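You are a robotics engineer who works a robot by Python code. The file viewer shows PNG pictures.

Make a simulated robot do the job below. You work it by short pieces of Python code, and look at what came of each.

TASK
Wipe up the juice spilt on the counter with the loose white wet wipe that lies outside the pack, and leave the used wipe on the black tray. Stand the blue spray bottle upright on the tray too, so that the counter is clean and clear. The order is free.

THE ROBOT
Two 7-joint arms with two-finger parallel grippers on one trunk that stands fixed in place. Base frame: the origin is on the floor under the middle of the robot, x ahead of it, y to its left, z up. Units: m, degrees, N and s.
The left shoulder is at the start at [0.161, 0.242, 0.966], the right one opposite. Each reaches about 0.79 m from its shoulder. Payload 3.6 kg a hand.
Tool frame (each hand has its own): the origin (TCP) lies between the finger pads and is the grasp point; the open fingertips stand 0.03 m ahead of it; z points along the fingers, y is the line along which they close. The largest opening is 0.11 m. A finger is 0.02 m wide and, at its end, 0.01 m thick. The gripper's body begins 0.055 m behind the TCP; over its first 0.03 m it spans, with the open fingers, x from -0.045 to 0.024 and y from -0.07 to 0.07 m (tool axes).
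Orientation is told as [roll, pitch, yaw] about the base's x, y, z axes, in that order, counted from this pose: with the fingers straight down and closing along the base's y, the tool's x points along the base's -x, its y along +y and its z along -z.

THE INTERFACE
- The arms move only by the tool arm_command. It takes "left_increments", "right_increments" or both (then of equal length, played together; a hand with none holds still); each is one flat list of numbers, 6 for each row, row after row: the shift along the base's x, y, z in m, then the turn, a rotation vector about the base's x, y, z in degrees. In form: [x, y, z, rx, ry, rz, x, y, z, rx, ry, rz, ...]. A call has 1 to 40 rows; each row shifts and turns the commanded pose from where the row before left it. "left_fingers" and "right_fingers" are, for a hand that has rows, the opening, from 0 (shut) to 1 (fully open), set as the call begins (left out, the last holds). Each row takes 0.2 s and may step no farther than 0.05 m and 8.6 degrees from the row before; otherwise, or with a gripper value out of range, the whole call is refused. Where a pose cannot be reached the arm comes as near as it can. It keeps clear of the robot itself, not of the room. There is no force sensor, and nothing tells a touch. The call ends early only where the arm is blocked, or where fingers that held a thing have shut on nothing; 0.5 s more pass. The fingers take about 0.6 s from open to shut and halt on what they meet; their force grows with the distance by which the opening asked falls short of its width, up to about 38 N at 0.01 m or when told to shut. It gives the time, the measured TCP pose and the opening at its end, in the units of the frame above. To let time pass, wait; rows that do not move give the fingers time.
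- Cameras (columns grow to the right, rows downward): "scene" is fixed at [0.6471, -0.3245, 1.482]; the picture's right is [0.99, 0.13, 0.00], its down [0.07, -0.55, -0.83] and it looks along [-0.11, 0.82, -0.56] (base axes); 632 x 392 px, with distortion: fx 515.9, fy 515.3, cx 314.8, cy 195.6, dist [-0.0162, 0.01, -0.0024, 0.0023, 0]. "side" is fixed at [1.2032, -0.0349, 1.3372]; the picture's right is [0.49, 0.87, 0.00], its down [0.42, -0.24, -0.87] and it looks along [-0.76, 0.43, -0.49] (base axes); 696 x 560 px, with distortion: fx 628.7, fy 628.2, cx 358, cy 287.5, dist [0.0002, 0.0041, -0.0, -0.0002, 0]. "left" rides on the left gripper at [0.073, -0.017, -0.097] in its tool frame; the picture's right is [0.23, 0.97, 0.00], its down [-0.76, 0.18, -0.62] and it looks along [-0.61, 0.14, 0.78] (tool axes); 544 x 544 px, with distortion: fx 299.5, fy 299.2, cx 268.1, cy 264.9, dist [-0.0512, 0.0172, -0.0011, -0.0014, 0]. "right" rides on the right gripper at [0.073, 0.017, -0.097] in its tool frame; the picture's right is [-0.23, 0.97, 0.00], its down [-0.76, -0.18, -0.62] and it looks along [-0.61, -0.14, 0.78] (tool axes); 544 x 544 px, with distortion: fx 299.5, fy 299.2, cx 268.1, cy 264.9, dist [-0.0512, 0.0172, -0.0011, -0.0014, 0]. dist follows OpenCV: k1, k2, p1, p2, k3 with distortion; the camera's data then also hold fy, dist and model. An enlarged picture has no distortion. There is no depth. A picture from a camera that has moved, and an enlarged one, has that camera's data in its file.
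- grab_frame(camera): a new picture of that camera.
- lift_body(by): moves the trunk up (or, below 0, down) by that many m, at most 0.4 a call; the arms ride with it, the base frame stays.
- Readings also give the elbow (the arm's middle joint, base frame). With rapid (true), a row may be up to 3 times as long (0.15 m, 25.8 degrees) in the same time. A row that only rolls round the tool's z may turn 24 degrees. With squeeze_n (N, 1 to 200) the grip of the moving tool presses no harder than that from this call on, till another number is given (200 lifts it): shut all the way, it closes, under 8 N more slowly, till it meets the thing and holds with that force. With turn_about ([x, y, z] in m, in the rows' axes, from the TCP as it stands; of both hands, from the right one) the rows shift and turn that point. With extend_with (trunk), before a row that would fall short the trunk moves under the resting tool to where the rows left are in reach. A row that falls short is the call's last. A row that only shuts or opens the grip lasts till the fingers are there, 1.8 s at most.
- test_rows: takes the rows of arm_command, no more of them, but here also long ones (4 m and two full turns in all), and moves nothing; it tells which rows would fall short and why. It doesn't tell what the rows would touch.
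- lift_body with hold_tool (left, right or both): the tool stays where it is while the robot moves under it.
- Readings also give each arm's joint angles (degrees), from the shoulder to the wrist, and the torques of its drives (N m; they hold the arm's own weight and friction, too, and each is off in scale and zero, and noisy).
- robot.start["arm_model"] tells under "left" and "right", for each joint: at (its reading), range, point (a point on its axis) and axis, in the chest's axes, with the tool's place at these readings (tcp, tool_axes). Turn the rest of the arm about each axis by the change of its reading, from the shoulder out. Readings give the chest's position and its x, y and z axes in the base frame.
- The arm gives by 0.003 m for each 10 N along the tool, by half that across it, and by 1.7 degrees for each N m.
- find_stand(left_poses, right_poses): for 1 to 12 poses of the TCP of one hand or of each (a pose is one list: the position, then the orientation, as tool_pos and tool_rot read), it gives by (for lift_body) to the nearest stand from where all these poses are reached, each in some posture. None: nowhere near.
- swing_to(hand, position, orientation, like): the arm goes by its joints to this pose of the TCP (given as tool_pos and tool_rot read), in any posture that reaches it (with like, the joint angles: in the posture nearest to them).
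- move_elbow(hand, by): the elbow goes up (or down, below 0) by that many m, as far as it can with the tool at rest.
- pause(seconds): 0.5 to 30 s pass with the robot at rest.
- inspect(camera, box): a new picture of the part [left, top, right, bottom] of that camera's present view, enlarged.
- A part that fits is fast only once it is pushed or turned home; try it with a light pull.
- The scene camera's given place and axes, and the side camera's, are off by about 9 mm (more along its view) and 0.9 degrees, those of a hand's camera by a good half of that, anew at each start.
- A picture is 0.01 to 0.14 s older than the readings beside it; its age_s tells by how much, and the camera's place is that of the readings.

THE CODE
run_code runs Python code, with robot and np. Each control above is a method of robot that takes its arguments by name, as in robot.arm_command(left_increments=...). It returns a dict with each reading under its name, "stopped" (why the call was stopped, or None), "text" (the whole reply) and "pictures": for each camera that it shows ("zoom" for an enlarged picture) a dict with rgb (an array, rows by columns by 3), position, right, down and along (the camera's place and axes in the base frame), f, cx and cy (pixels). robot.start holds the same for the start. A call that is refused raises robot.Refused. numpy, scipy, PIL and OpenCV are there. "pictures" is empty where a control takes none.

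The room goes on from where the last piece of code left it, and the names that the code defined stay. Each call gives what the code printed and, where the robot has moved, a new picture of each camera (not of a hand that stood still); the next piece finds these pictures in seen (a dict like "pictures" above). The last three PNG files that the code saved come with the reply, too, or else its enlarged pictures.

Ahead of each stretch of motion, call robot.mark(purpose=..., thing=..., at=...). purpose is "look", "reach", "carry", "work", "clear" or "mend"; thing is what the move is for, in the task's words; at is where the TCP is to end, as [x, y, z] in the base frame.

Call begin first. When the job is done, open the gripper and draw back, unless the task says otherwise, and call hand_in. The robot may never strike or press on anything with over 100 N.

Request:
begin()

```text
The code runs in /workdir/runs/start0.
time_s: 0.0
left_tool_pos: [0.2942, 0.4033, 1.1829]
left_tool_rot: [0.0, 0.0, -0.1]
left_grip_width: 0.1102
left_joint angles: [168.1, -20.0, 66.7, 92.3, -42.4, 159.9, 8.9]
left_joint torques: [5.78, -1.19, -3.04, -4.68, 0.0, -0.03, -0.02]
left_elbow: [0.3254, 0.161, 1.2185]
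right_tool_pos: [0.411, 0.0346, 1.1035]
right_tool_rot: [0.0, 0.0, 0.0]
right_grip_width: 0.1099
right_joint angles: [162.4, 4.5, -85.0, 80.7, -89.1, 130.5, -142.8]
right_joint torques: [9.66, 3.24, 2.26, -4.24, 0.12, -0.05, -0.06]
right_elbow: [0.3639, -0.2386, 1.2051]
trunk travel left (down, up): [-0.087, 0.676]
chest position: [0.143, 0.001, 0.9735]
chest axes: [[0.918, 0.0, -0.3966], [0.0, 1.0, -0.0001], [0.3966, 0.0001, 0.918]]
at 0 s; pictures: scene, right, left, side
```

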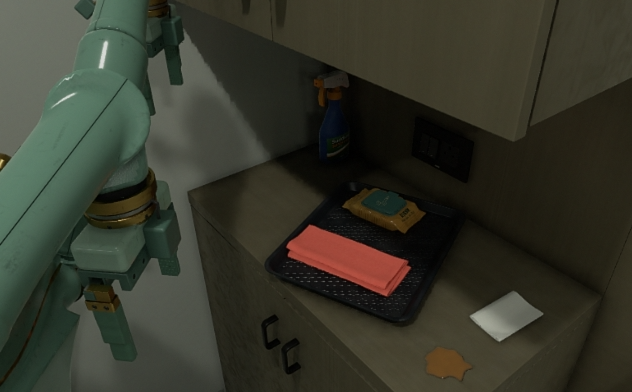

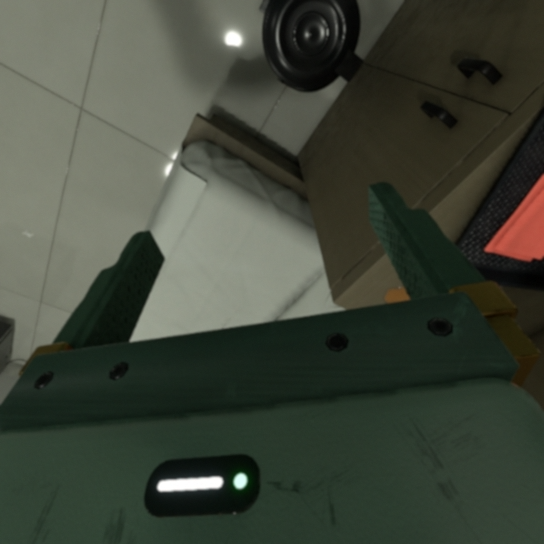

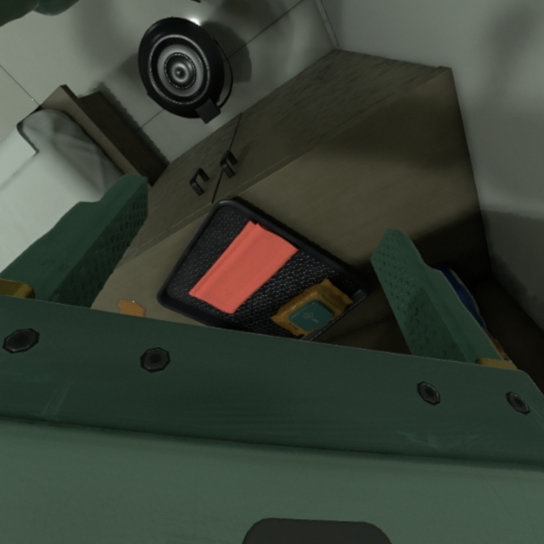

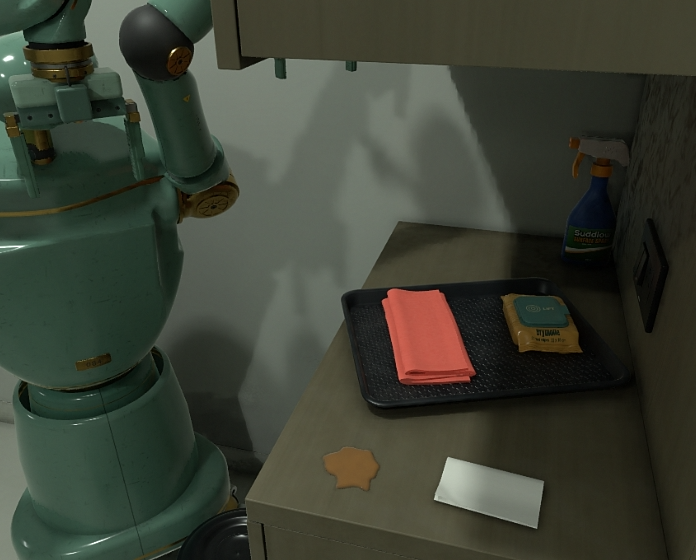

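```python
print(robot.start.keys())
for k,v in robot.start.items():
    if k not in('pictures',): print(k, v)
for c,p in robot.start['pictures'].items():
    print(c,{k:(v if k!='rgb' else v.shape) for k,v in p.items()})
import os; print(os.listdir('.'))
```

```text
dict_keys(['stopped', 'text', 'time_s', 'left_tool_pos', 'left_tool_rot', 'left_grip_width', 'left_joint angles', 'left_joint torques', 'left_elbow', 'right_tool_pos', 'right_tool_rot', 'right_grip_width', 'right_joint angles', 'right_joint torques', 'right_elbow', 'trunk travel left (down, up)', 'chest position', 'chest axes', 'pictures', 'arm_model'])
stopped None
text time_s: 0.0
left_tool_pos: [0.2942, 0.4033, 1.1829]
left_tool_rot: [0.0, 0.0, -0.1]
left_grip_width: 0.1102
left_joint angles: [168.1, -20.0, 66.7, 92.3, -42.4, 159.9, 8.9]
left_joint torques: [5.78, -1.19, -3.04, -4.68, 0.0, -0.03, -0.02]
left_elbow: [0.3254, 0.161, 1.2185]
right_tool_pos: [0.411, 0.0346, 1.1035]
right_tool_rot: [0.0, 0.0, 0.0]
right_grip_width: 0.1099
right_joint angles: [162.4, 4.5, -85.0, 80.7, -89.1, 130.5, -142.8]
right_joint torques: [9.66, 3.24, 2.26, -4.24, 0.12, -0.05, -0.06]
right_elbow: [0.3639, -0.2386, 1.2051]
trunk travel left (down, up): [-0.087, 0.676]
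chest position: [0.143, 0.001, 0.9735]
chest axes: [[0.918, 0.0, -0.3966], [0.0, 1.0, -0.0001], [0.3966, 0.0001, 0.918]]
time_s 0.0
left_tool_pos [0.2942, 0.4033, 1.1829]
left_tool_rot [0.0, 0.0, -0.1]
left_grip_width 0.1102
left_joint angles [168.1, -20.0, 66.7, 92.3, -42.4, 159.9, 8.9]
left_joint torques [5.78, -1.19, -3.04, -4.68, 0.0, -0.03, -0.02]
left_elbow [0.3254, 0.161, 1.2185]
right_tool_pos [0.411, 0.0346, 1.1035]
right_tool_rot [0.0, 0.0, 0.0]
right_grip_width 0.1099
right_joint angles [162.4, 4.5, -85.0, 80.7, -89.1, 130.5, -142.8]
right_joint torques [9.66, 3.24, 2.26, -4.24, 0.12, -0.05, -0.06]
right_elbow [0.3639, -0.2386, 1.2051]
trunk travel left (down, up) [-0.087, 0.676]
chest position [0.143, 0.001, 0.9735]
chest axes [[0.918, 0.0, -0.3966], [0.0, 1.0, -0.0001], [0.3966, 0.0001, 0.918]]
arm_model {'left': {'at': [168.07, -20.01, 66.66, 92.31, -42.41, 159.89, 8.92], 'range': [[-66.0, 170.0], [-23.0, 147.0], [-147.0, 147.0], [2.0, 144.0], [-164.0, 164.0], [-164.0, 164.0], [-172.0, 172.0]], 'point': [[0.0192, 0.1736, 0.0001], [0.0192, 0.2416, 0.0001], [0.0374, 0.2096, 0.0861], [0.0702, 0.16, 0.2983], [0.045, 0.2317, 0.358], [-0.0197, 0.4032, 0.4269], [0.0021, 0.4032, 0.3764]], 'axis': [[0.0, -1.0, -0.0001], [-0.9786, -0.0001, 0.206], [-0.1936, 0.3423, -0.9194], [-0.9264, -0.3723, 0.0564], [0.3306, -0.8758, -0.3518], [-0.3216, -0.8555, 0.4058], [-0.3966, -0.0001, 0.918]], 'slides': [False, False, False, False, False, False, False], 'tcp': [0.0556, 0.4033, 0.2525], 'tool_axes': [[-0.918, 0.0001, -0.3966], [0.0, 1.0, 0.0002], [0.3966, 0.0001, -0.918]]}, 'right': {'at': [162.38, 4.55, -85.02, 80.67, -89.11, 130.52, -142.8], 'range': [[-66.0, 170.0], [-23.0, 147.0], [-147.0, 147.0], [2.0, 144.0], [-164.0, 164.0], [-164.0, 164.0], [-172.0, 172.0]], 'point': [[0.0193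, -0.1738, 0.0001], [0.0193, -0.2418, 0.0], [0.0474, -0.2492, 0.089], [0.1115, -0.2376, 0.2995], [0.1196, -0.1555, 0.3498], [0.1177, 0.0339, 0.3996], [0.1395, 0.0339, 0.3491]], 'axis': [[0.0, -1.0, -0.0001], [0.9533, 0.0001, -0.302], [0.301, -0.0794, 0.9503], [-0.9518, -0.0866, 0.2943], [-0.0093, 0.9671, 0.2544], [-0.2829, 0.6898, -0.6665], [0.396, 0.0003, -0.9182]], 'slides': [False, False, False, False, False, False, False], 'tcp': [0.193, 0.034, 0.2252], 'tool_axes': [[-0.9182, -0.0002, -0.396], [-0.0003, 1.0, 0.0002], [0.396, 0.0003, -0.9182]]}}
scene {'position': array([ 0.6471, -0.3245,  1.482 ]), 'right': array([0.9912, 0.1327, 0.    ]), 'down': array([ 0.0741, -0.5534, -0.8296]), 'along': array([-0.1101,  0.8223, -0.5583]), 'f': 515.9, 'cx': 314.8, 'cy': 195.6, 'fy': 515.3, 'dist': array([-0.0162,  0.01  , -0.0024,  0.0023,  0.    ]), 'model': 'radial', 'age_s': 0.041, 'rgb': (392, 632, 3)}
right {'position': array([0.3377, 0.0504, 1.2001]), 'right': array([0.2261, 0.9741, 0.    ]), 'down': array([ 0.7627, -0.1771,  0.6221]), 'along': array([ 0.6059, -0.1406, -0.783 ]), 'f': 299.5, 'cx': 268.1, 'cy': 264.9, 'fy': 299.2, 'dist': array([-0.0512,  0.0172, -0.0011, -0.0014,  0.    ]), 'model': 'radial', 'age_s': 0.028, 'rgb': (544, 544, 3)}
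left {'position': array([0.2224, 0.3876, 1.2801]), 'right': array([-2.267e-01,  9.740e-01, -6.000e-04]), 'down': array([0.7623, 0.1779, 0.6223]), 'along': array([ 0.6061,  0.1407, -0.7828]), 'f': 299.5, 'cx': 268.1, 'cy': 264.9, 'fy': 299.2, 'dist': array([-0.0512,  0.0172, -0.0011, -0.0014,  0.    ]), 'model': 'radial', 'age_s': 0.04, 'rgb': (544, 544, 3)}
side {'position': array([ 1.2032, -0.0349,  1.3372]), 'right': array([0.4935, 0.8697, 0.    ]), 'down': array([ 0.4242, -0.2407, -0.873 ]), 'along': array([-0.7593,  0.4308, -0.4877]), 'f': 628.7, 'cx': 358.0, 'cy': 287.5, 'fy': 628.2, 'dist': array([ 0.0002,  0.0041, -0.    , -0.0002,  0.    ]), 'model': 'radial', 'age_s': 0.046, 'rgb': (560, 696, 3)}
['now.json', '.link', '.new', '.mark', '.shown', 'printed.txt', 'pics']
at 0 s; pictures: none, as the robot has not moved
```

```python
from PIL import Image
import cv2
def save(a,name,g=1.0,s=1):
    a=(255*(a/255.)**g).clip(0,255).astype(np.uint8)
    im=Image.fromarray(a)
    if s!=1: im=im.resize((int(im.width*s),int(im.height*s)),Image.LANCZOS)
    im.save(name)
Z={}
def zoom(cam,box,name,g=0.7):
    r=robot.inspect(camera=cam,box=box); p=r['pictures']['zoom']; Z[name]=p; save(p['rgb'],name+'.png',g)
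    print(name,{k:(v if k!='rgb' else v.shape) for k,v in p.items()})
    return p
zoom('side',[300,400,570,560],'s_wipe')
zoom('side',[520,110,680,290],'s_bottle',0.55)
zoom('scene',[280,55,390,185],'c_bottle',0.5)
```

```text
s_wipe {'position': array([ 1.2032, -0.0349,  1.3372]), 'right': array([0.4935, 0.8697, 0.    ]), 'down': array([ 0.4242, -0.2407, -0.873 ]), 'along': array([-0.7593,  0.4308, -0.4877]), 'f': 1620.6, 'cx': 149.4, 'cy': -185.6, 'age_s': 0.046, 'rgb': (562, 696, 3)}
s_bottle {'position': array([ 1.2032, -0.0349,  1.3372]), 'right': array([0.4935, 0.8697, 0.    ]), 'down': array([ 0.4242, -0.2407, -0.873 ]), 'along': array([-0.7593,  0.4308, -0.4877]), 'f': 1961.1, 'cx': -406.9, 'cy': 554.1, 'age_s': 0.046, 'rgb': (562, 696, 3)}
c_bottle {'position': array([ 0.6471, -0.3245,  1.482 ]), 'right': array([0.9912, 0.1327, 0.    ]), 'down': array([ 0.0741, -0.5534, -0.8296]), 'along': array([-0.1101,  0.8223, -0.5583]), 'f': 1543.2, 'cx': 255.7, 'cy': 420.8, 'age_s': 0.041, 'rgb': (389, 632, 3)}
at 0 s; pictures: s_wipe.png, s_bottle.png, c_bottle.png
```

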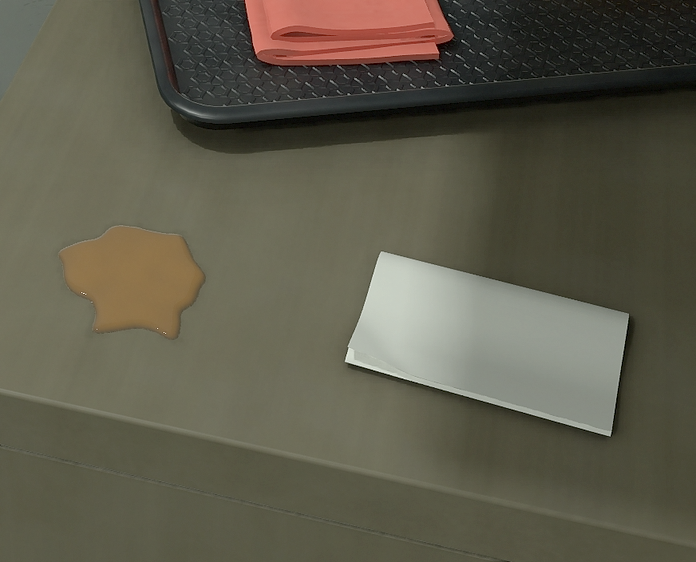

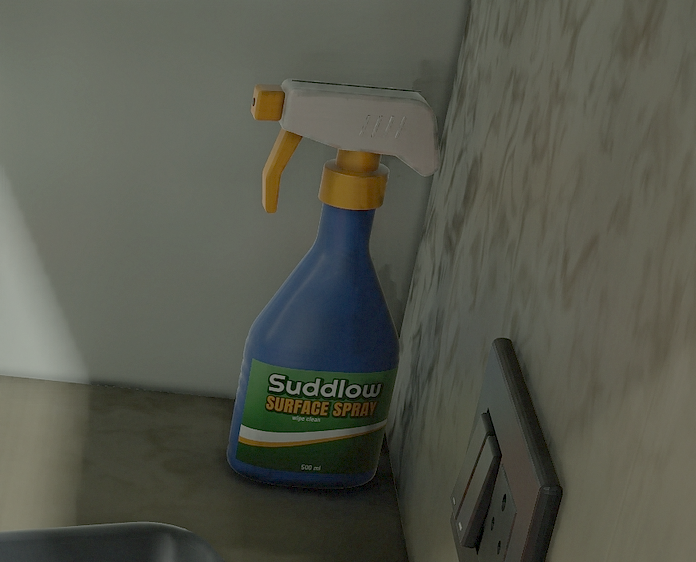

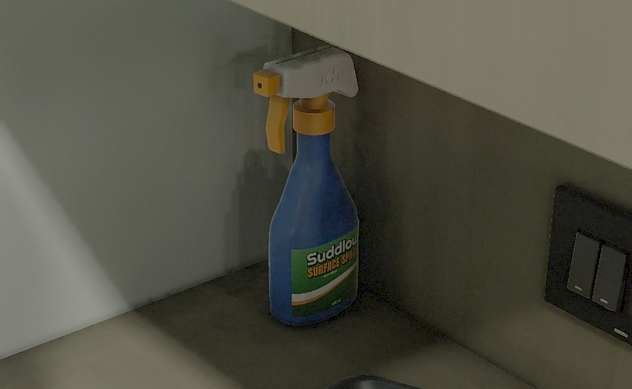

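```python
zoom('scene',[400,270,620,392],'c_wipe')
zoom('scene',[250,165,480,335],'c_tray',0.55)
zoom('side',[330,250,650,430],'s_tray',0.55)
```

```text
c_wipe {'position': array([ 0.6471, -0.3245,  1.482 ]), 'right': array([0.9912, 0.1327, 0.    ]), 'down': array([ 0.0741, -0.5534, -0.8296]), 'along': array([-0.1101,  0.8223, -0.5583]), 'f': 1476.3, 'cx': -244.0, 'cy': -185.6, 'age_s': 0.041, 'rgb': (389, 632, 3)}
c_tray {'position': array([ 0.6471, -0.3245,  1.482 ]), 'right': array([0.9912, 0.1327, 0.    ]), 'down': array([ 0.0741, -0.5534, -0.8296]), 'along': array([-0.1101,  0.8223, -0.5583]), 'f': 1176.4, 'cx': 201.6, 'cy': 69.7, 'age_s': 0.041, 'rgb': (389, 632, 3)}
s_tray {'position': array([ 1.2032, -0.0349,  1.3372]), 'right': array([0.4935, 0.8697, 0.    ]), 'down': array([ 0.4242, -0.2407, -0.873 ]), 'along': array([-0.7593,  0.4308, -0.4877]), 'f': 1367.4, 'cx': 60.8, 'cy': 166.6, 'age_s': 0.046, 'rgb': (562, 696, 3)}
at 0 s; pictures: c_wipe.png, c_tray.png, s_tray.png
```

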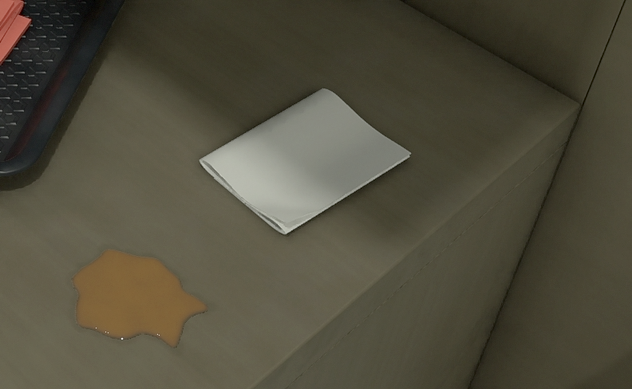

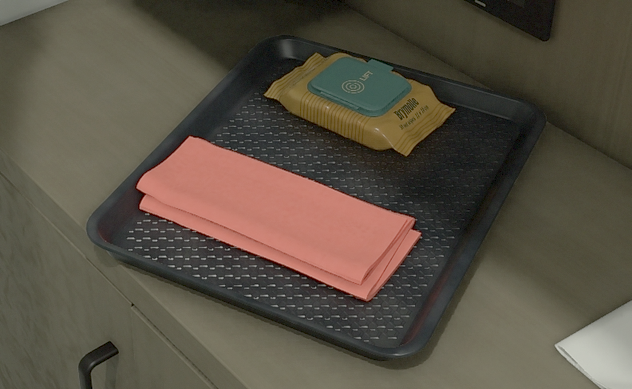

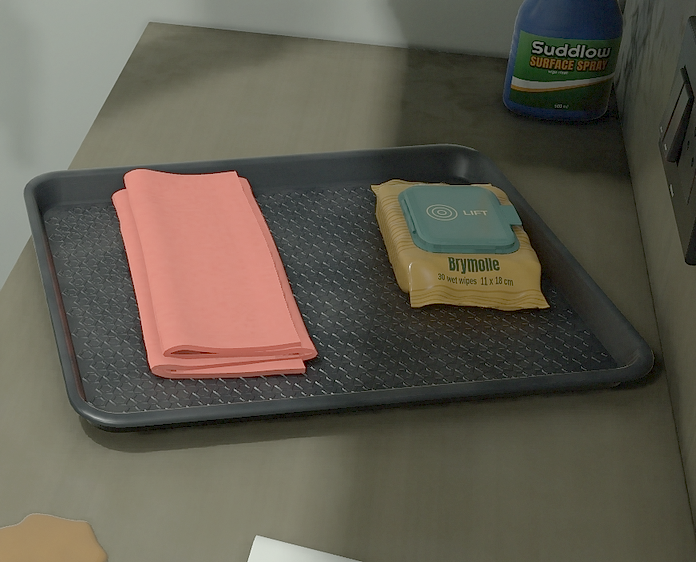

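```python
P=robot.start['pictures']
save(P['scene']['rgb'],'scene.png',0.55,2)
save(P['side']['rgb'],'side.png',0.55,2)
save(P['left']['rgb'],'left.png',0.55,2)
```

```text
at 0 s; pictures: scene.png, side.png, left.png
```

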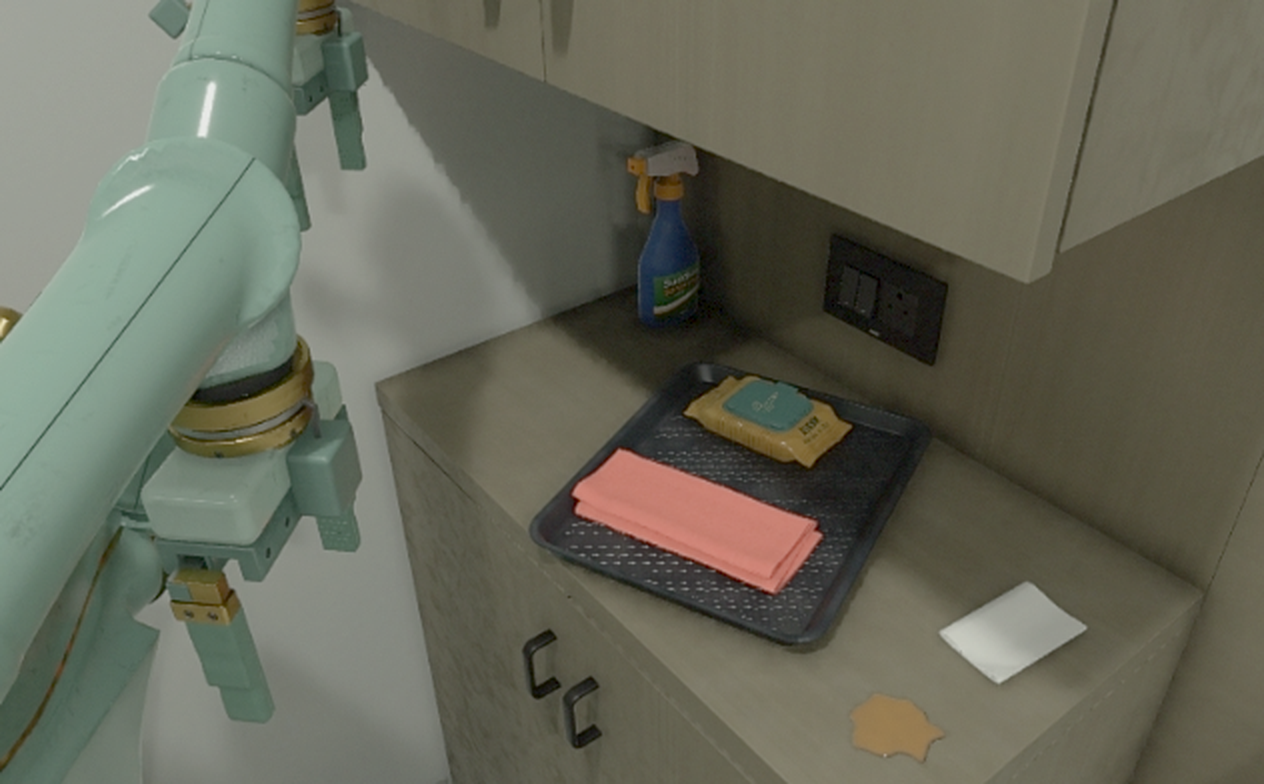

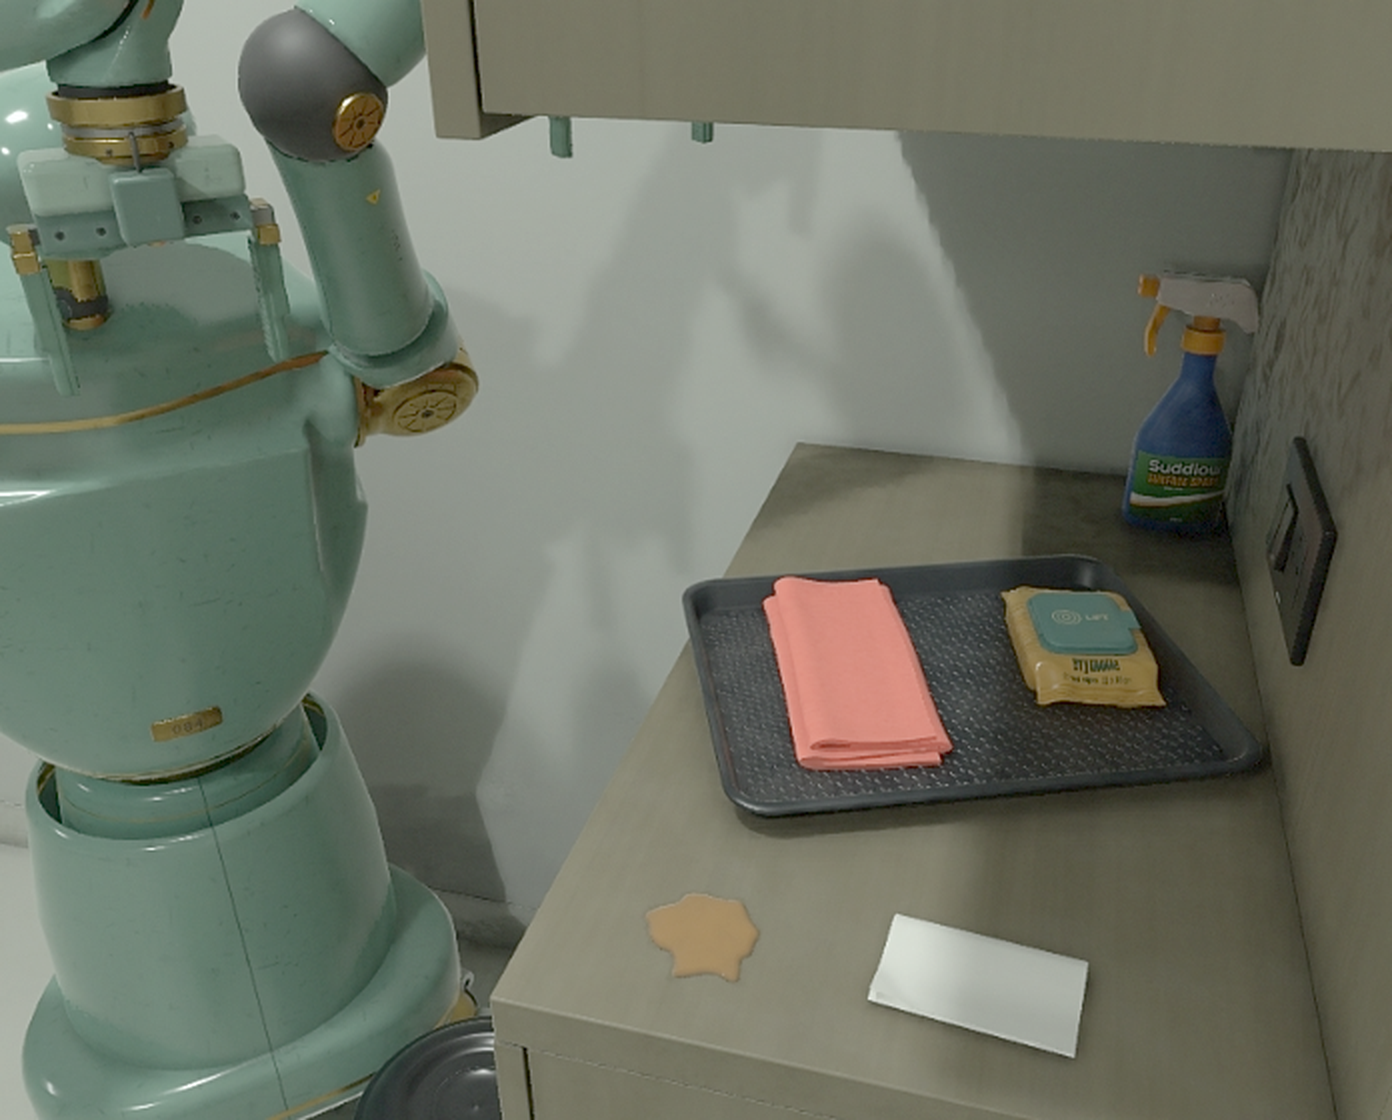

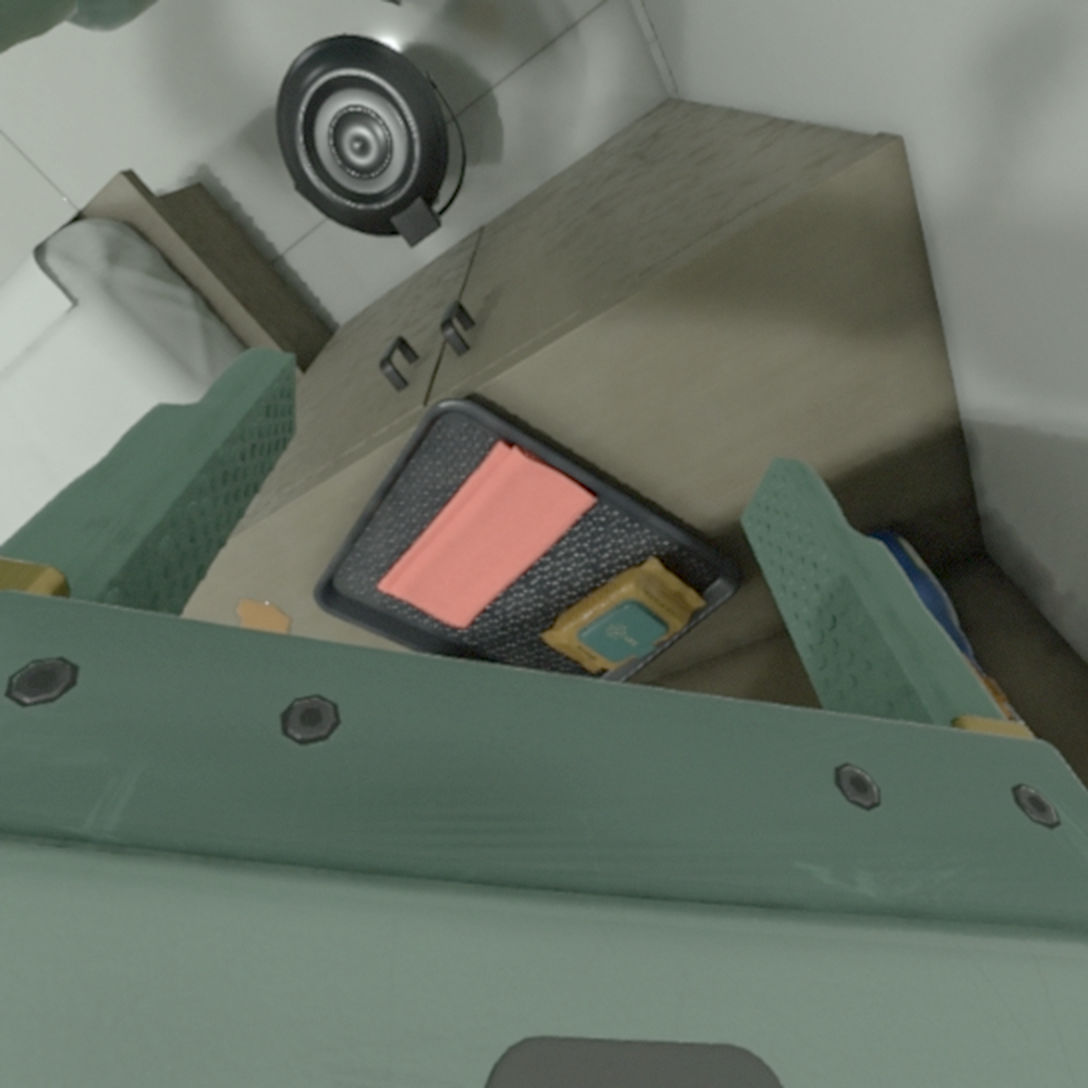

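```python
from scipy.spatial.transform import Rotation as Rot
np.set_printoptions(precision=4,suppress=True)
def ncoord(p,uv):
    u,v=uv
    if 'dist' in p:
        K=np.array([[p['f'],0,p['cx']],[0,p['fy'],p['cy']],[0,0,1]])
        x,y=cv2.undistortPoints(np.array([[[u,v]]],float),K,np.array(p['dist']))[0,0]
    else: x,y=(u-p['cx'])/p['f'],(v-p['cy'])/p['f']
    return np.array([x,y,1.])
def Rm(p): return np.stack([p['right'],p['down'],p['along']],1)
def ray(p,uv):
    d=Rm(p)@ncoord(p,uv); return np.array(p['position']),d/np.linalg.norm(d)
def tri(*rs):
    A=np.zeros((3,3));b=np.zeros(3)
    for o,d in rs:
        M=np.eye(3)-np.outer(d,d);A+=M;b+=M@o
    X=np.linalg.solve(A,b)
    return X,np.array([np.linalg.norm(np.cross(X-o,d)) for o,d in rs])
def onz(r,z): o,d=r; return o+d*(z-o[2])/d[2]
def h(uv): return ((uv[0]+.5)/2-.5,(uv[1]+.5)/2-.5)
C=lambda uv:(P['scene'],h(uv)); S=lambda uv:(P['side'],h(uv)); L=lambda uv:(P['left'],h(uv))
pts={
'counter far front':[C((377,383)),S((798,443)),L((901,136))],
'wipe A':[(Z['c_wipe'],(199,160)),(Z['s_wipe'],(381,252))],
'wipe B':[(Z['c_wipe'],(325,88)),(Z['s_wipe'],(629,313))],
'wipe C':[(Z['c_wipe'],(411,155)),(Z['s_wipe'],(611,435))],
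'wipe D':[(Z['c_wipe'],(285,234)),(Z['s_wipe'],(345,362))],
'spill1':[(Z['c_wipe'],(207,308)),(Z['s_wipe'],(176,338))],
'spill2':[(Z['c_wipe'],(175,346)),(Z['s_wipe'],(96,332))],
'nozzle':[(Z['c_bottle'],(259,85)),(Z['s_bottle'],(254,102))],
'trigger':[(Z['c_bottle'],(278,152)),(Z['s_bottle'],(270,212))],
'collar':[(Z['c_bottle'],(314,117)),(Z['s_bottle'],(353,185))],
'cup corner':[C((1032,282)),S((437,137))],
'cup corner2':[C((1052,272)),S((479,138))],
'pack1':[(Z['c_tray'],(407,155)),(Z['s_tray'],(411,307)),L((543,636))],
'pack2':[(Z['c_tray'],(455,109)),(Z['s_tray'],(549,307))],
'pack3':[(Z['c_tray'],(264,95)),(Z['s_tray'],(371,185)),L((654,558))],
'lift':[(Z['c_tray'],(353,87)),(Z['s_tray'],(441,212)),L((617,631))],
'cloth1':[(Z['c_tray'],(190,136)),(Z['s_tray'],(236,171)),L((597,497))],
'cloth2':[(Z['c_tray'],(368,301)),(Z['s_tray'],(155,377)),L((379,588))],
}
for k,v in pts.items(): print(k,*tri(*[ray(*a) for a in v]))
```

```text
counter far front [0.2098 0.6282 0.8228] [0.0119 0.0051 0.0081]
wipe A [0.8187 0.2923 0.8511] [0.0019 0.0019]
wipe B [0.8977 0.3532 0.8575] [0.0011 0.0011]
wipe C [0.9368 0.3067 0.8559] [0.0014 0.0014]
wipe D [0.8587 0.2452 0.8505] [0.0023 0.0023]
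spill1 [0.8126 0.1966 0.8447] [0.0033 0.0033]
spill2 [0.7939 0.171  0.8443] [0.0032 0.0032]
nozzle [0.5052 0.7532 1.0489] [0.0013 0.0013]
trigger [0.5186 0.7638 0.9917] [0.001 0.001]
collar [0.5428 0.7944 1.0086] [0.0012 0.0012]
cup corner [0.7705 0.1035 1.2624] [0.0034 0.0034]
cup corner2 [0.7812 0.1144 1.2626] [0.0033 0.0033]
pack1 [0.7079 0.5033 0.8447] [0.0096 0.007  0.006 ]
pack2 [0.7591 0.5551 0.8623] [0.0004 0.0004]
pack3 [0.5756 0.5839 0.842 ] [0.0094 0.0063 0.0056]
lift [0.658  0.5698 0.8674] [0.0091 0.0064 0.0055]
cloth1 [0.516  0.5075 0.8453] [0.0093 0.0065 0.0056]
cloth2 [0.6807 0.3266 0.8394] [0.0062 0.0039 0.0049]
at 0 s; pictures: none, as the robot has not moved
```

```python
zoom('side',[0,80,170,220],'s_rf',0.6)
zoom('side',[255,40,375,100],'s_lf',0.6)
zoom('scene',[60,220,220,380],'c_rf',0.6)
```

```text
s_rf {'position': array([ 1.2032, -0.0349,  1.3372]), 'right': array([0.4935, 0.8697, 0.    ]), 'down': array([ 0.4242, -0.2407, -0.873 ]), 'along': array([-0.7593,  0.4308, -0.4877]), 'f': 2522.9, 'cx': 1441.1, 'cy': 832.9, 'age_s': 0.046, 'rgb': (562, 696, 3)}
s_lf {'position': array([ 1.2032, -0.0349,  1.3372]), 'right': array([0.4935, 0.8697, 0.    ]), 'down': array([ 0.4242, -0.2407, -0.873 ]), 'along': array([-0.7593,  0.4308, -0.4877]), 'f': 3646.1, 'cx': 597.0, 'cy': 1543.2, 'age_s': 0.046, 'rgb': (562, 696, 3)}
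c_rf {'position': array([ 0.6471, -0.3245,  1.482 ]), 'right': array([0.9912, 0.1327, 0.    ]), 'down': array([ 0.0741, -0.5534, -0.8296]), 'along': array([-0.1101,  0.8223, -0.5583]), 'f': 1239.1, 'cx': 739.2, 'cy': -59.1, 'age_s': 0.041, 'rgb': (389, 632, 3)}
at 0 s; pictures: s_rf.png, s_lf.png, c_rf.png
```

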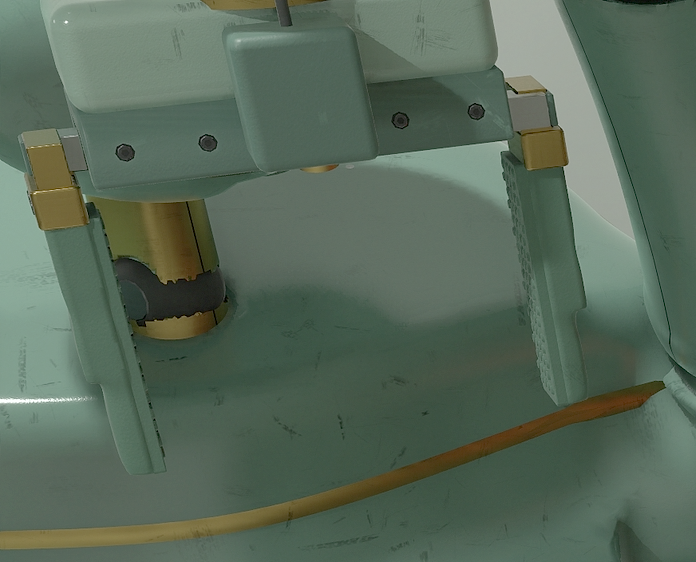

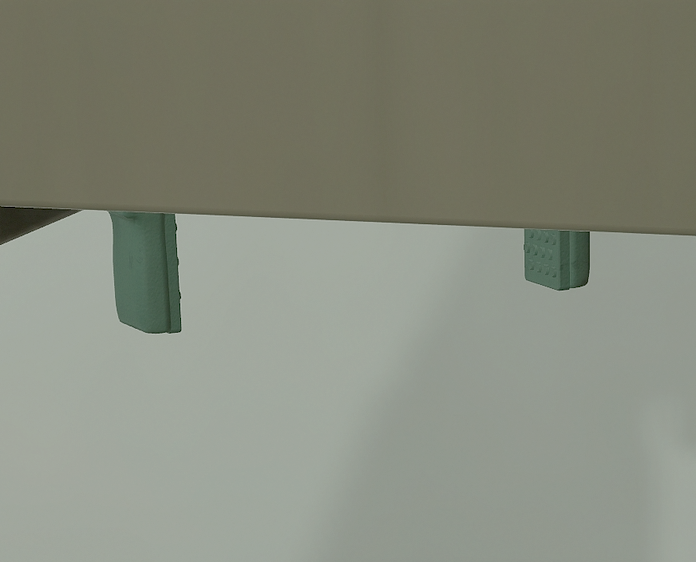

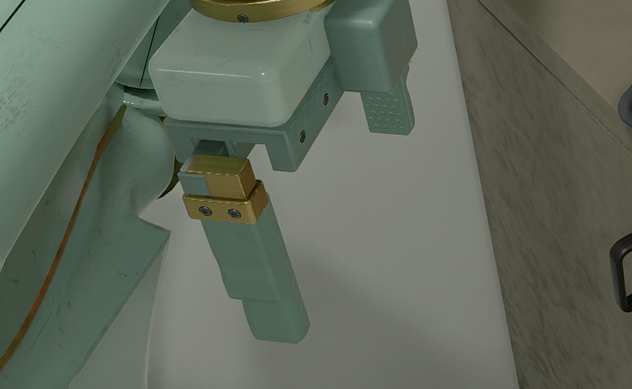

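```python
zoom('scene',[110,20,230,130],'c_lf',0.6)
zoom('left',[100,170,400,360],'l_tray',0.6)
zoom('right',[300,130,544,330],'r_cnt',0.6)
```

```text
c_lf {'position': array([ 0.6471, -0.3245,  1.482 ]), 'right': array([0.9912, 0.1327, 0.    ]), 'down': array([ 0.0741, -0.5534, -0.8296]), 'along': array([-0.1101,  0.8223, -0.5583]), 'f': 1819.4, 'cx': 828.8, 'cy': 621.0, 'age_s': 0.041, 'rgb': (389, 632, 3)}
l_tray {'position': array([0.2224, 0.3876, 1.2801]), 'right': array([-0.2267,  0.974 , -0.0006]), 'down': array([0.7623, 0.1779, 0.6223]), 'along': array([ 0.6061,  0.1407, -0.7828]), 'f': 533.9, 'cx': 304.8, 'cy': 271.3, 'age_s': 0.04, 'rgb': (544, 544, 3)}
r_cnt {'position': array([0.3377, 0.0504, 1.2001]), 'right': array([0.2261, 0.9741, 0.    ]), 'down': array([ 0.7627, -0.1771,  0.6221]), 'along': array([ 0.6059, -0.1406, -0.783 ]), 'f': 638.2, 'cx': -68.2, 'cy': 348.6, 'age_s': 0.028, 'rgb': (544, 544, 3)}
at 0 s; pictures: c_lf.png, l_tray.png, r_cnt.png
```

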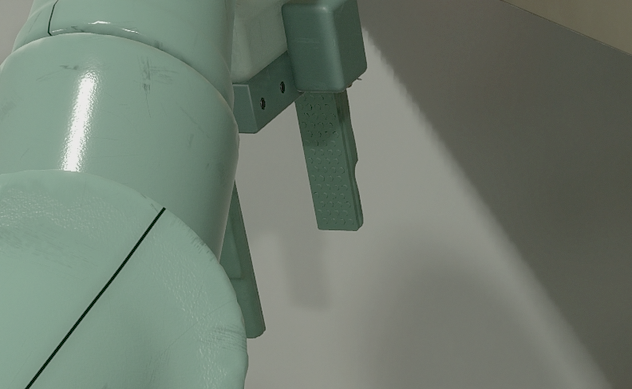

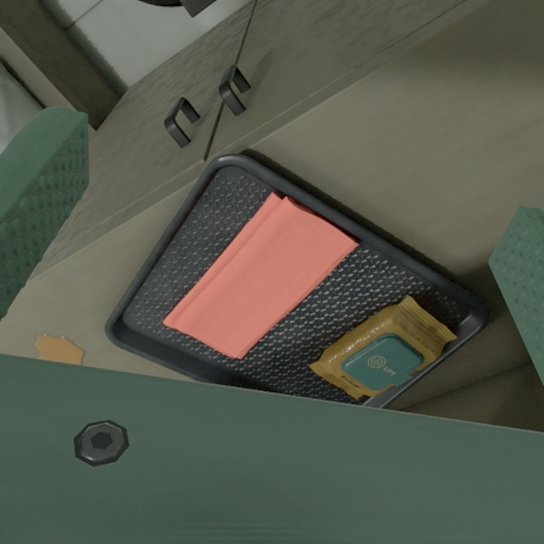

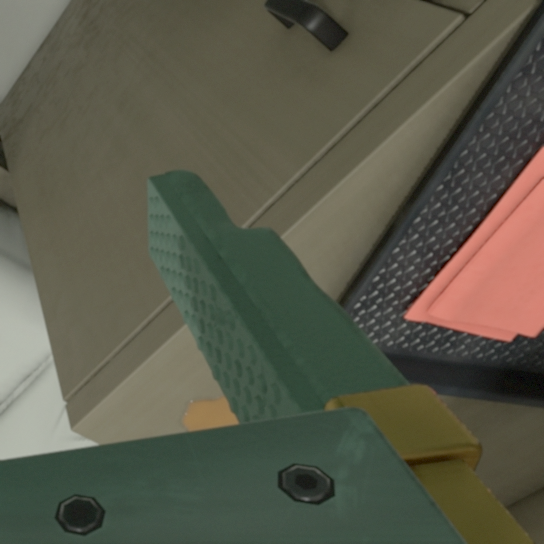

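```python
zoom('side',[200,440,340,560],'s_nc',0.6)
zoom('scene',[160,150,280,240],'c_fc',0.6)
zoom('left',[340,20,520,300],'l_fc',0.5)
```

```text
s_nc {'position': array([ 1.2032, -0.0349,  1.3372]), 'right': array([0.4935, 0.8697, 0.    ]), 'down': array([ 0.4242, -0.2407, -0.873 ]), 'along': array([-0.7593,  0.4308, -0.4877]), 'f': 2943.6, 'cx': 759.8, 'cy': -714.7, 'age_s': 0.046, 'rgb': (562, 696, 3)}
c_fc {'position': array([ 0.6471, -0.3245,  1.482 ]), 'right': array([0.9912, 0.1327, 0.    ]), 'down': array([ 0.0741, -0.5534, -0.8296]), 'along': array([-0.1101,  0.8223, -0.5583]), 'f': 2224.0, 'cx': 726.1, 'cy': 196.5, 'age_s': 0.041, 'rgb': (389, 632, 3)}
l_fc {'position': array([0.2224, 0.3876, 1.2801]), 'right': array([-0.2267,  0.974 , -0.0006]), 'down': array([0.7623, 0.1779, 0.6223]), 'along': array([ 0.6061,  0.1407, -0.7828]), 'f': 559.8, 'cx': -7.5, 'cy': 475.6, 'age_s': 0.04, 'rgb': (544, 544, 3)}
at 0 s; pictures: s_nc.png, c_fc.png, l_fc.png
```

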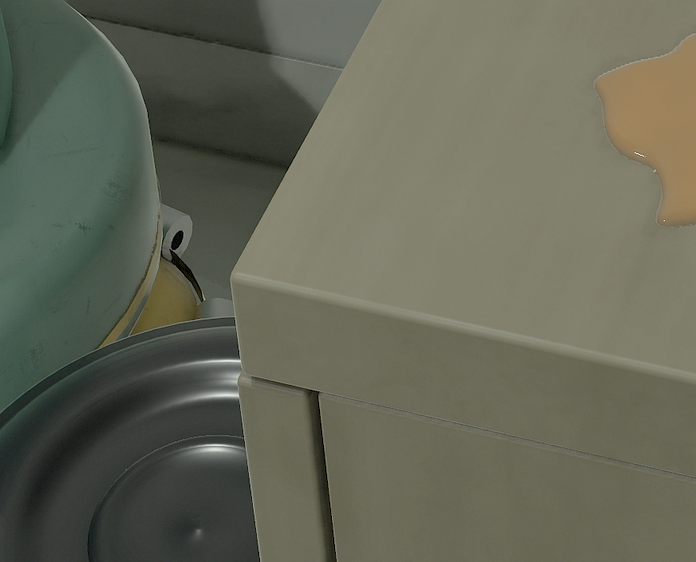

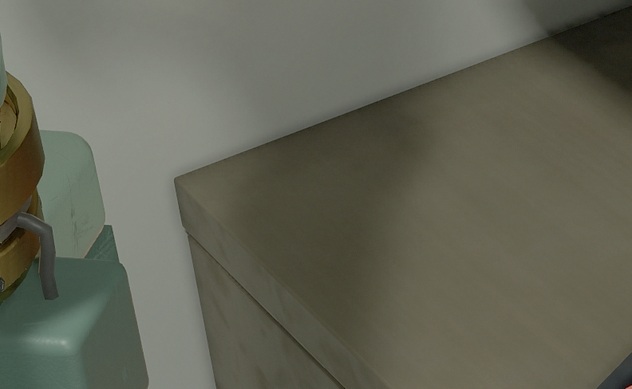

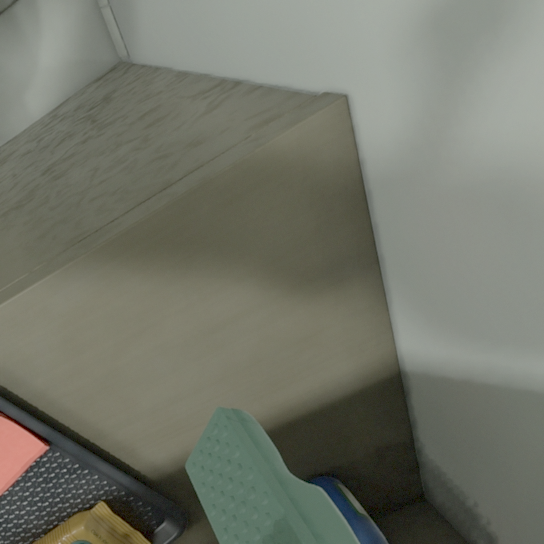

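```python
zoom('side',[425,445,555,535],'s_w2',0.9)
zoom('scene',[455,280,560,350],'c_w2',0.9)
zoom('left',[60,150,200,330],'l_sp',0.6)
```

```text
s_w2 {'position': array([ 1.2032, -0.0349,  1.3372]), 'right': array([0.4935, 0.8697, 0.    ]), 'down': array([ 0.4242, -0.2407, -0.873 ]), 'along': array([-0.7593,  0.4308, -0.4877]), 'f': 3366.5, 'cx': -359.1, 'cy': -804.4, 'age_s': 0.046, 'rgb': (562, 696, 3)}
c_w2 {'position': array([ 0.6471, -0.3245,  1.482 ]), 'right': array([0.9912, 0.1327, 0.    ]), 'down': array([ 0.0741, -0.5534, -0.8296]), 'along': array([-0.1101,  0.8223, -0.5583]), 'f': 2840.2, 'cx': -746.3, 'cy': -466.6, 'age_s': 0.041, 'rgb': (389, 632, 3)}
l_sp {'position': array([0.2224, 0.3876, 1.2801]), 'right': array([-0.2267,  0.974 , -0.0006]), 'down': array([0.7623, 0.1779, 0.6223]), 'along': array([ 0.6061,  0.1407, -0.7828]), 'f': 883.6, 'cx': 686.5, 'cy': 346.8, 'age_s': 0.04, 'rgb': (544, 544, 3)}
at 0 s; pictures: s_w2.png, c_w2.png, l_sp.png
```

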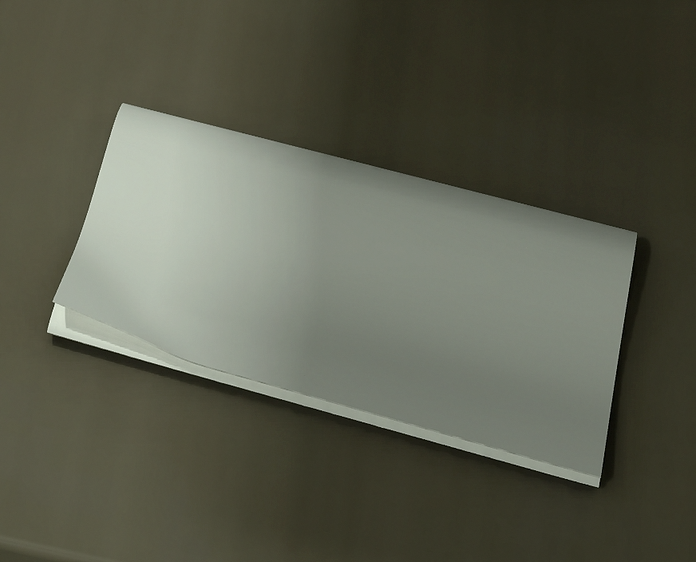

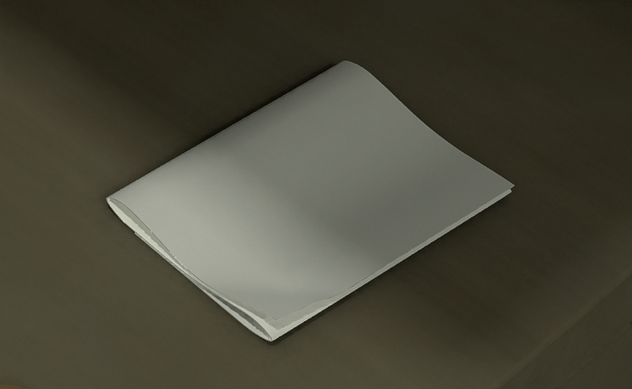

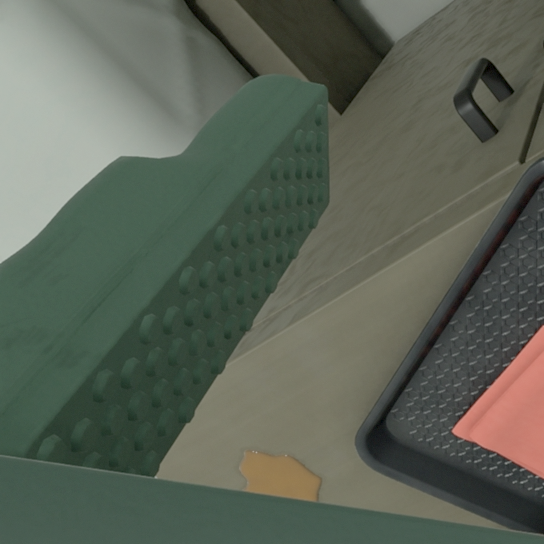

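```python
from scipy.optimize import least_squares
def camname(p):
    for c in ('scene','side'):
        if np.allclose(p['position'],P[c]['position']): return c
    return p.get('cam') or ('left' if np.allclose(p['position'],P['left']['position']) else 'right')
CI={'scene':0,'side':1,'left':2,'right':3}
cal=np.zeros((4,6))
def pose(p,cal_):
    c=cal_[CI[camname(p)]]; R=Rm(p)
    return np.array(p['position'])+R@c[:3], R@Rot.from_rotvec(c[3:]).as_matrix()
def ray(p,uv,cal_=None):
    o,R=pose(p,cal if cal_ is None else cal_); d=R@ncoord(p,uv); return o,d/np.linalg.norm(d)
def proj(p,X,cal_=None):
    o,R=pose(p,cal if cal_ is None else cal_); q=R.T@(np.array(X)-o)
    if 'dist' in p:
        K=np.array([[p['f'],0,p['cx']],[0,p['fy'],p['cy']],[0,0,1]])
        return cv2.projectPoints(q[None,None],np.zeros(3),np.zeros(3),K,np.array(p['dist']))[0][0,0]
    return np.array([q[0]/q[2]*p['f']+p['cx'],q[1]/q[2]*p['f']+p['cy']])
rt=np.array([0.411,0.0346,1.0735]); lt=np.array([0.2942,0.4033,1.1529])
known=[(Z['s_rf'],(165,471),rt+[.01,-.055,0]),(Z['s_rf'],(557,406),rt+[.01,.055,0]),(Z['s_rf'],(540,379),rt+[-.01,.055,0]),
(Z['s_lf'],(181,331),lt+[.01,-.055,0]),(Z['s_lf'],(560,290),lt+[.01,.055,0]),(Z['s_lf'],(526,281),lt+[-.01,.055,0]),
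(Z['c_lf'],(319,229),lt+[-.01,.055,0]),(Z['c_lf'],(357,230),lt+[.01,.055,0]),
(Z['c_rf'],(370,132),rt+[-.01,.055,0]),(Z['c_rf'],(407,135),rt+[.01,.055,0]),
(Z['l_sp'],(327,86),lt+[-.01,-.055,0]),(Z['l_sp'],(330,200),lt+[.01,-.055,0]),
(Z['l_fc'],(220,407),lt+[-.01,.055,0]),(Z['l_fc'],(185,466),lt+[.01,.055,0]),
(Z['r_cnt'],(149,178),rt+[-.01,.055,0]),(Z['r_cnt'],(149,250),rt+[.01,.055,0]),
(P['right'],(150,231),rt+[-.01,-.055,0]),(P['right'],(165,259),rt+[.01,-.055,0])]
for p,uv,X in known: print(camname(p),uv,proj(p,X))
```

```text
side (165, 471) [148.4372 469.0993]
side (557, 406) [538.3218 405.2482]
side (540, 379) [524.1796 386.4071]
side (181, 331) [167.719  327.1618]
side (560, 290) [542.5084 287.6556]
side (526, 281) [507.3542 275.7906]
scene (319, 229) [292.1832 228.607 ]
scene (357, 230) [332.5053 230.7248]
scene (370, 132) [346.0848 131.2193]
scene (407, 135) [386.0163 135.0197]
left (327, 86) [335.6665  84.4884]
left (330, 200) [337.3833 200.4257]
left (220, 407) [201.7083 401.4475]
left (185, 466) [169.8151 460.7415]
right (149, 178) [185.6725 167.6324]
right (149, 250) [184.3505 250.4157]
right (150, 231) [157.6882 228.6644]
right (165, 259) [174.3298 259.8501]
at 0 s; pictures: none, as the robot has not moved
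```

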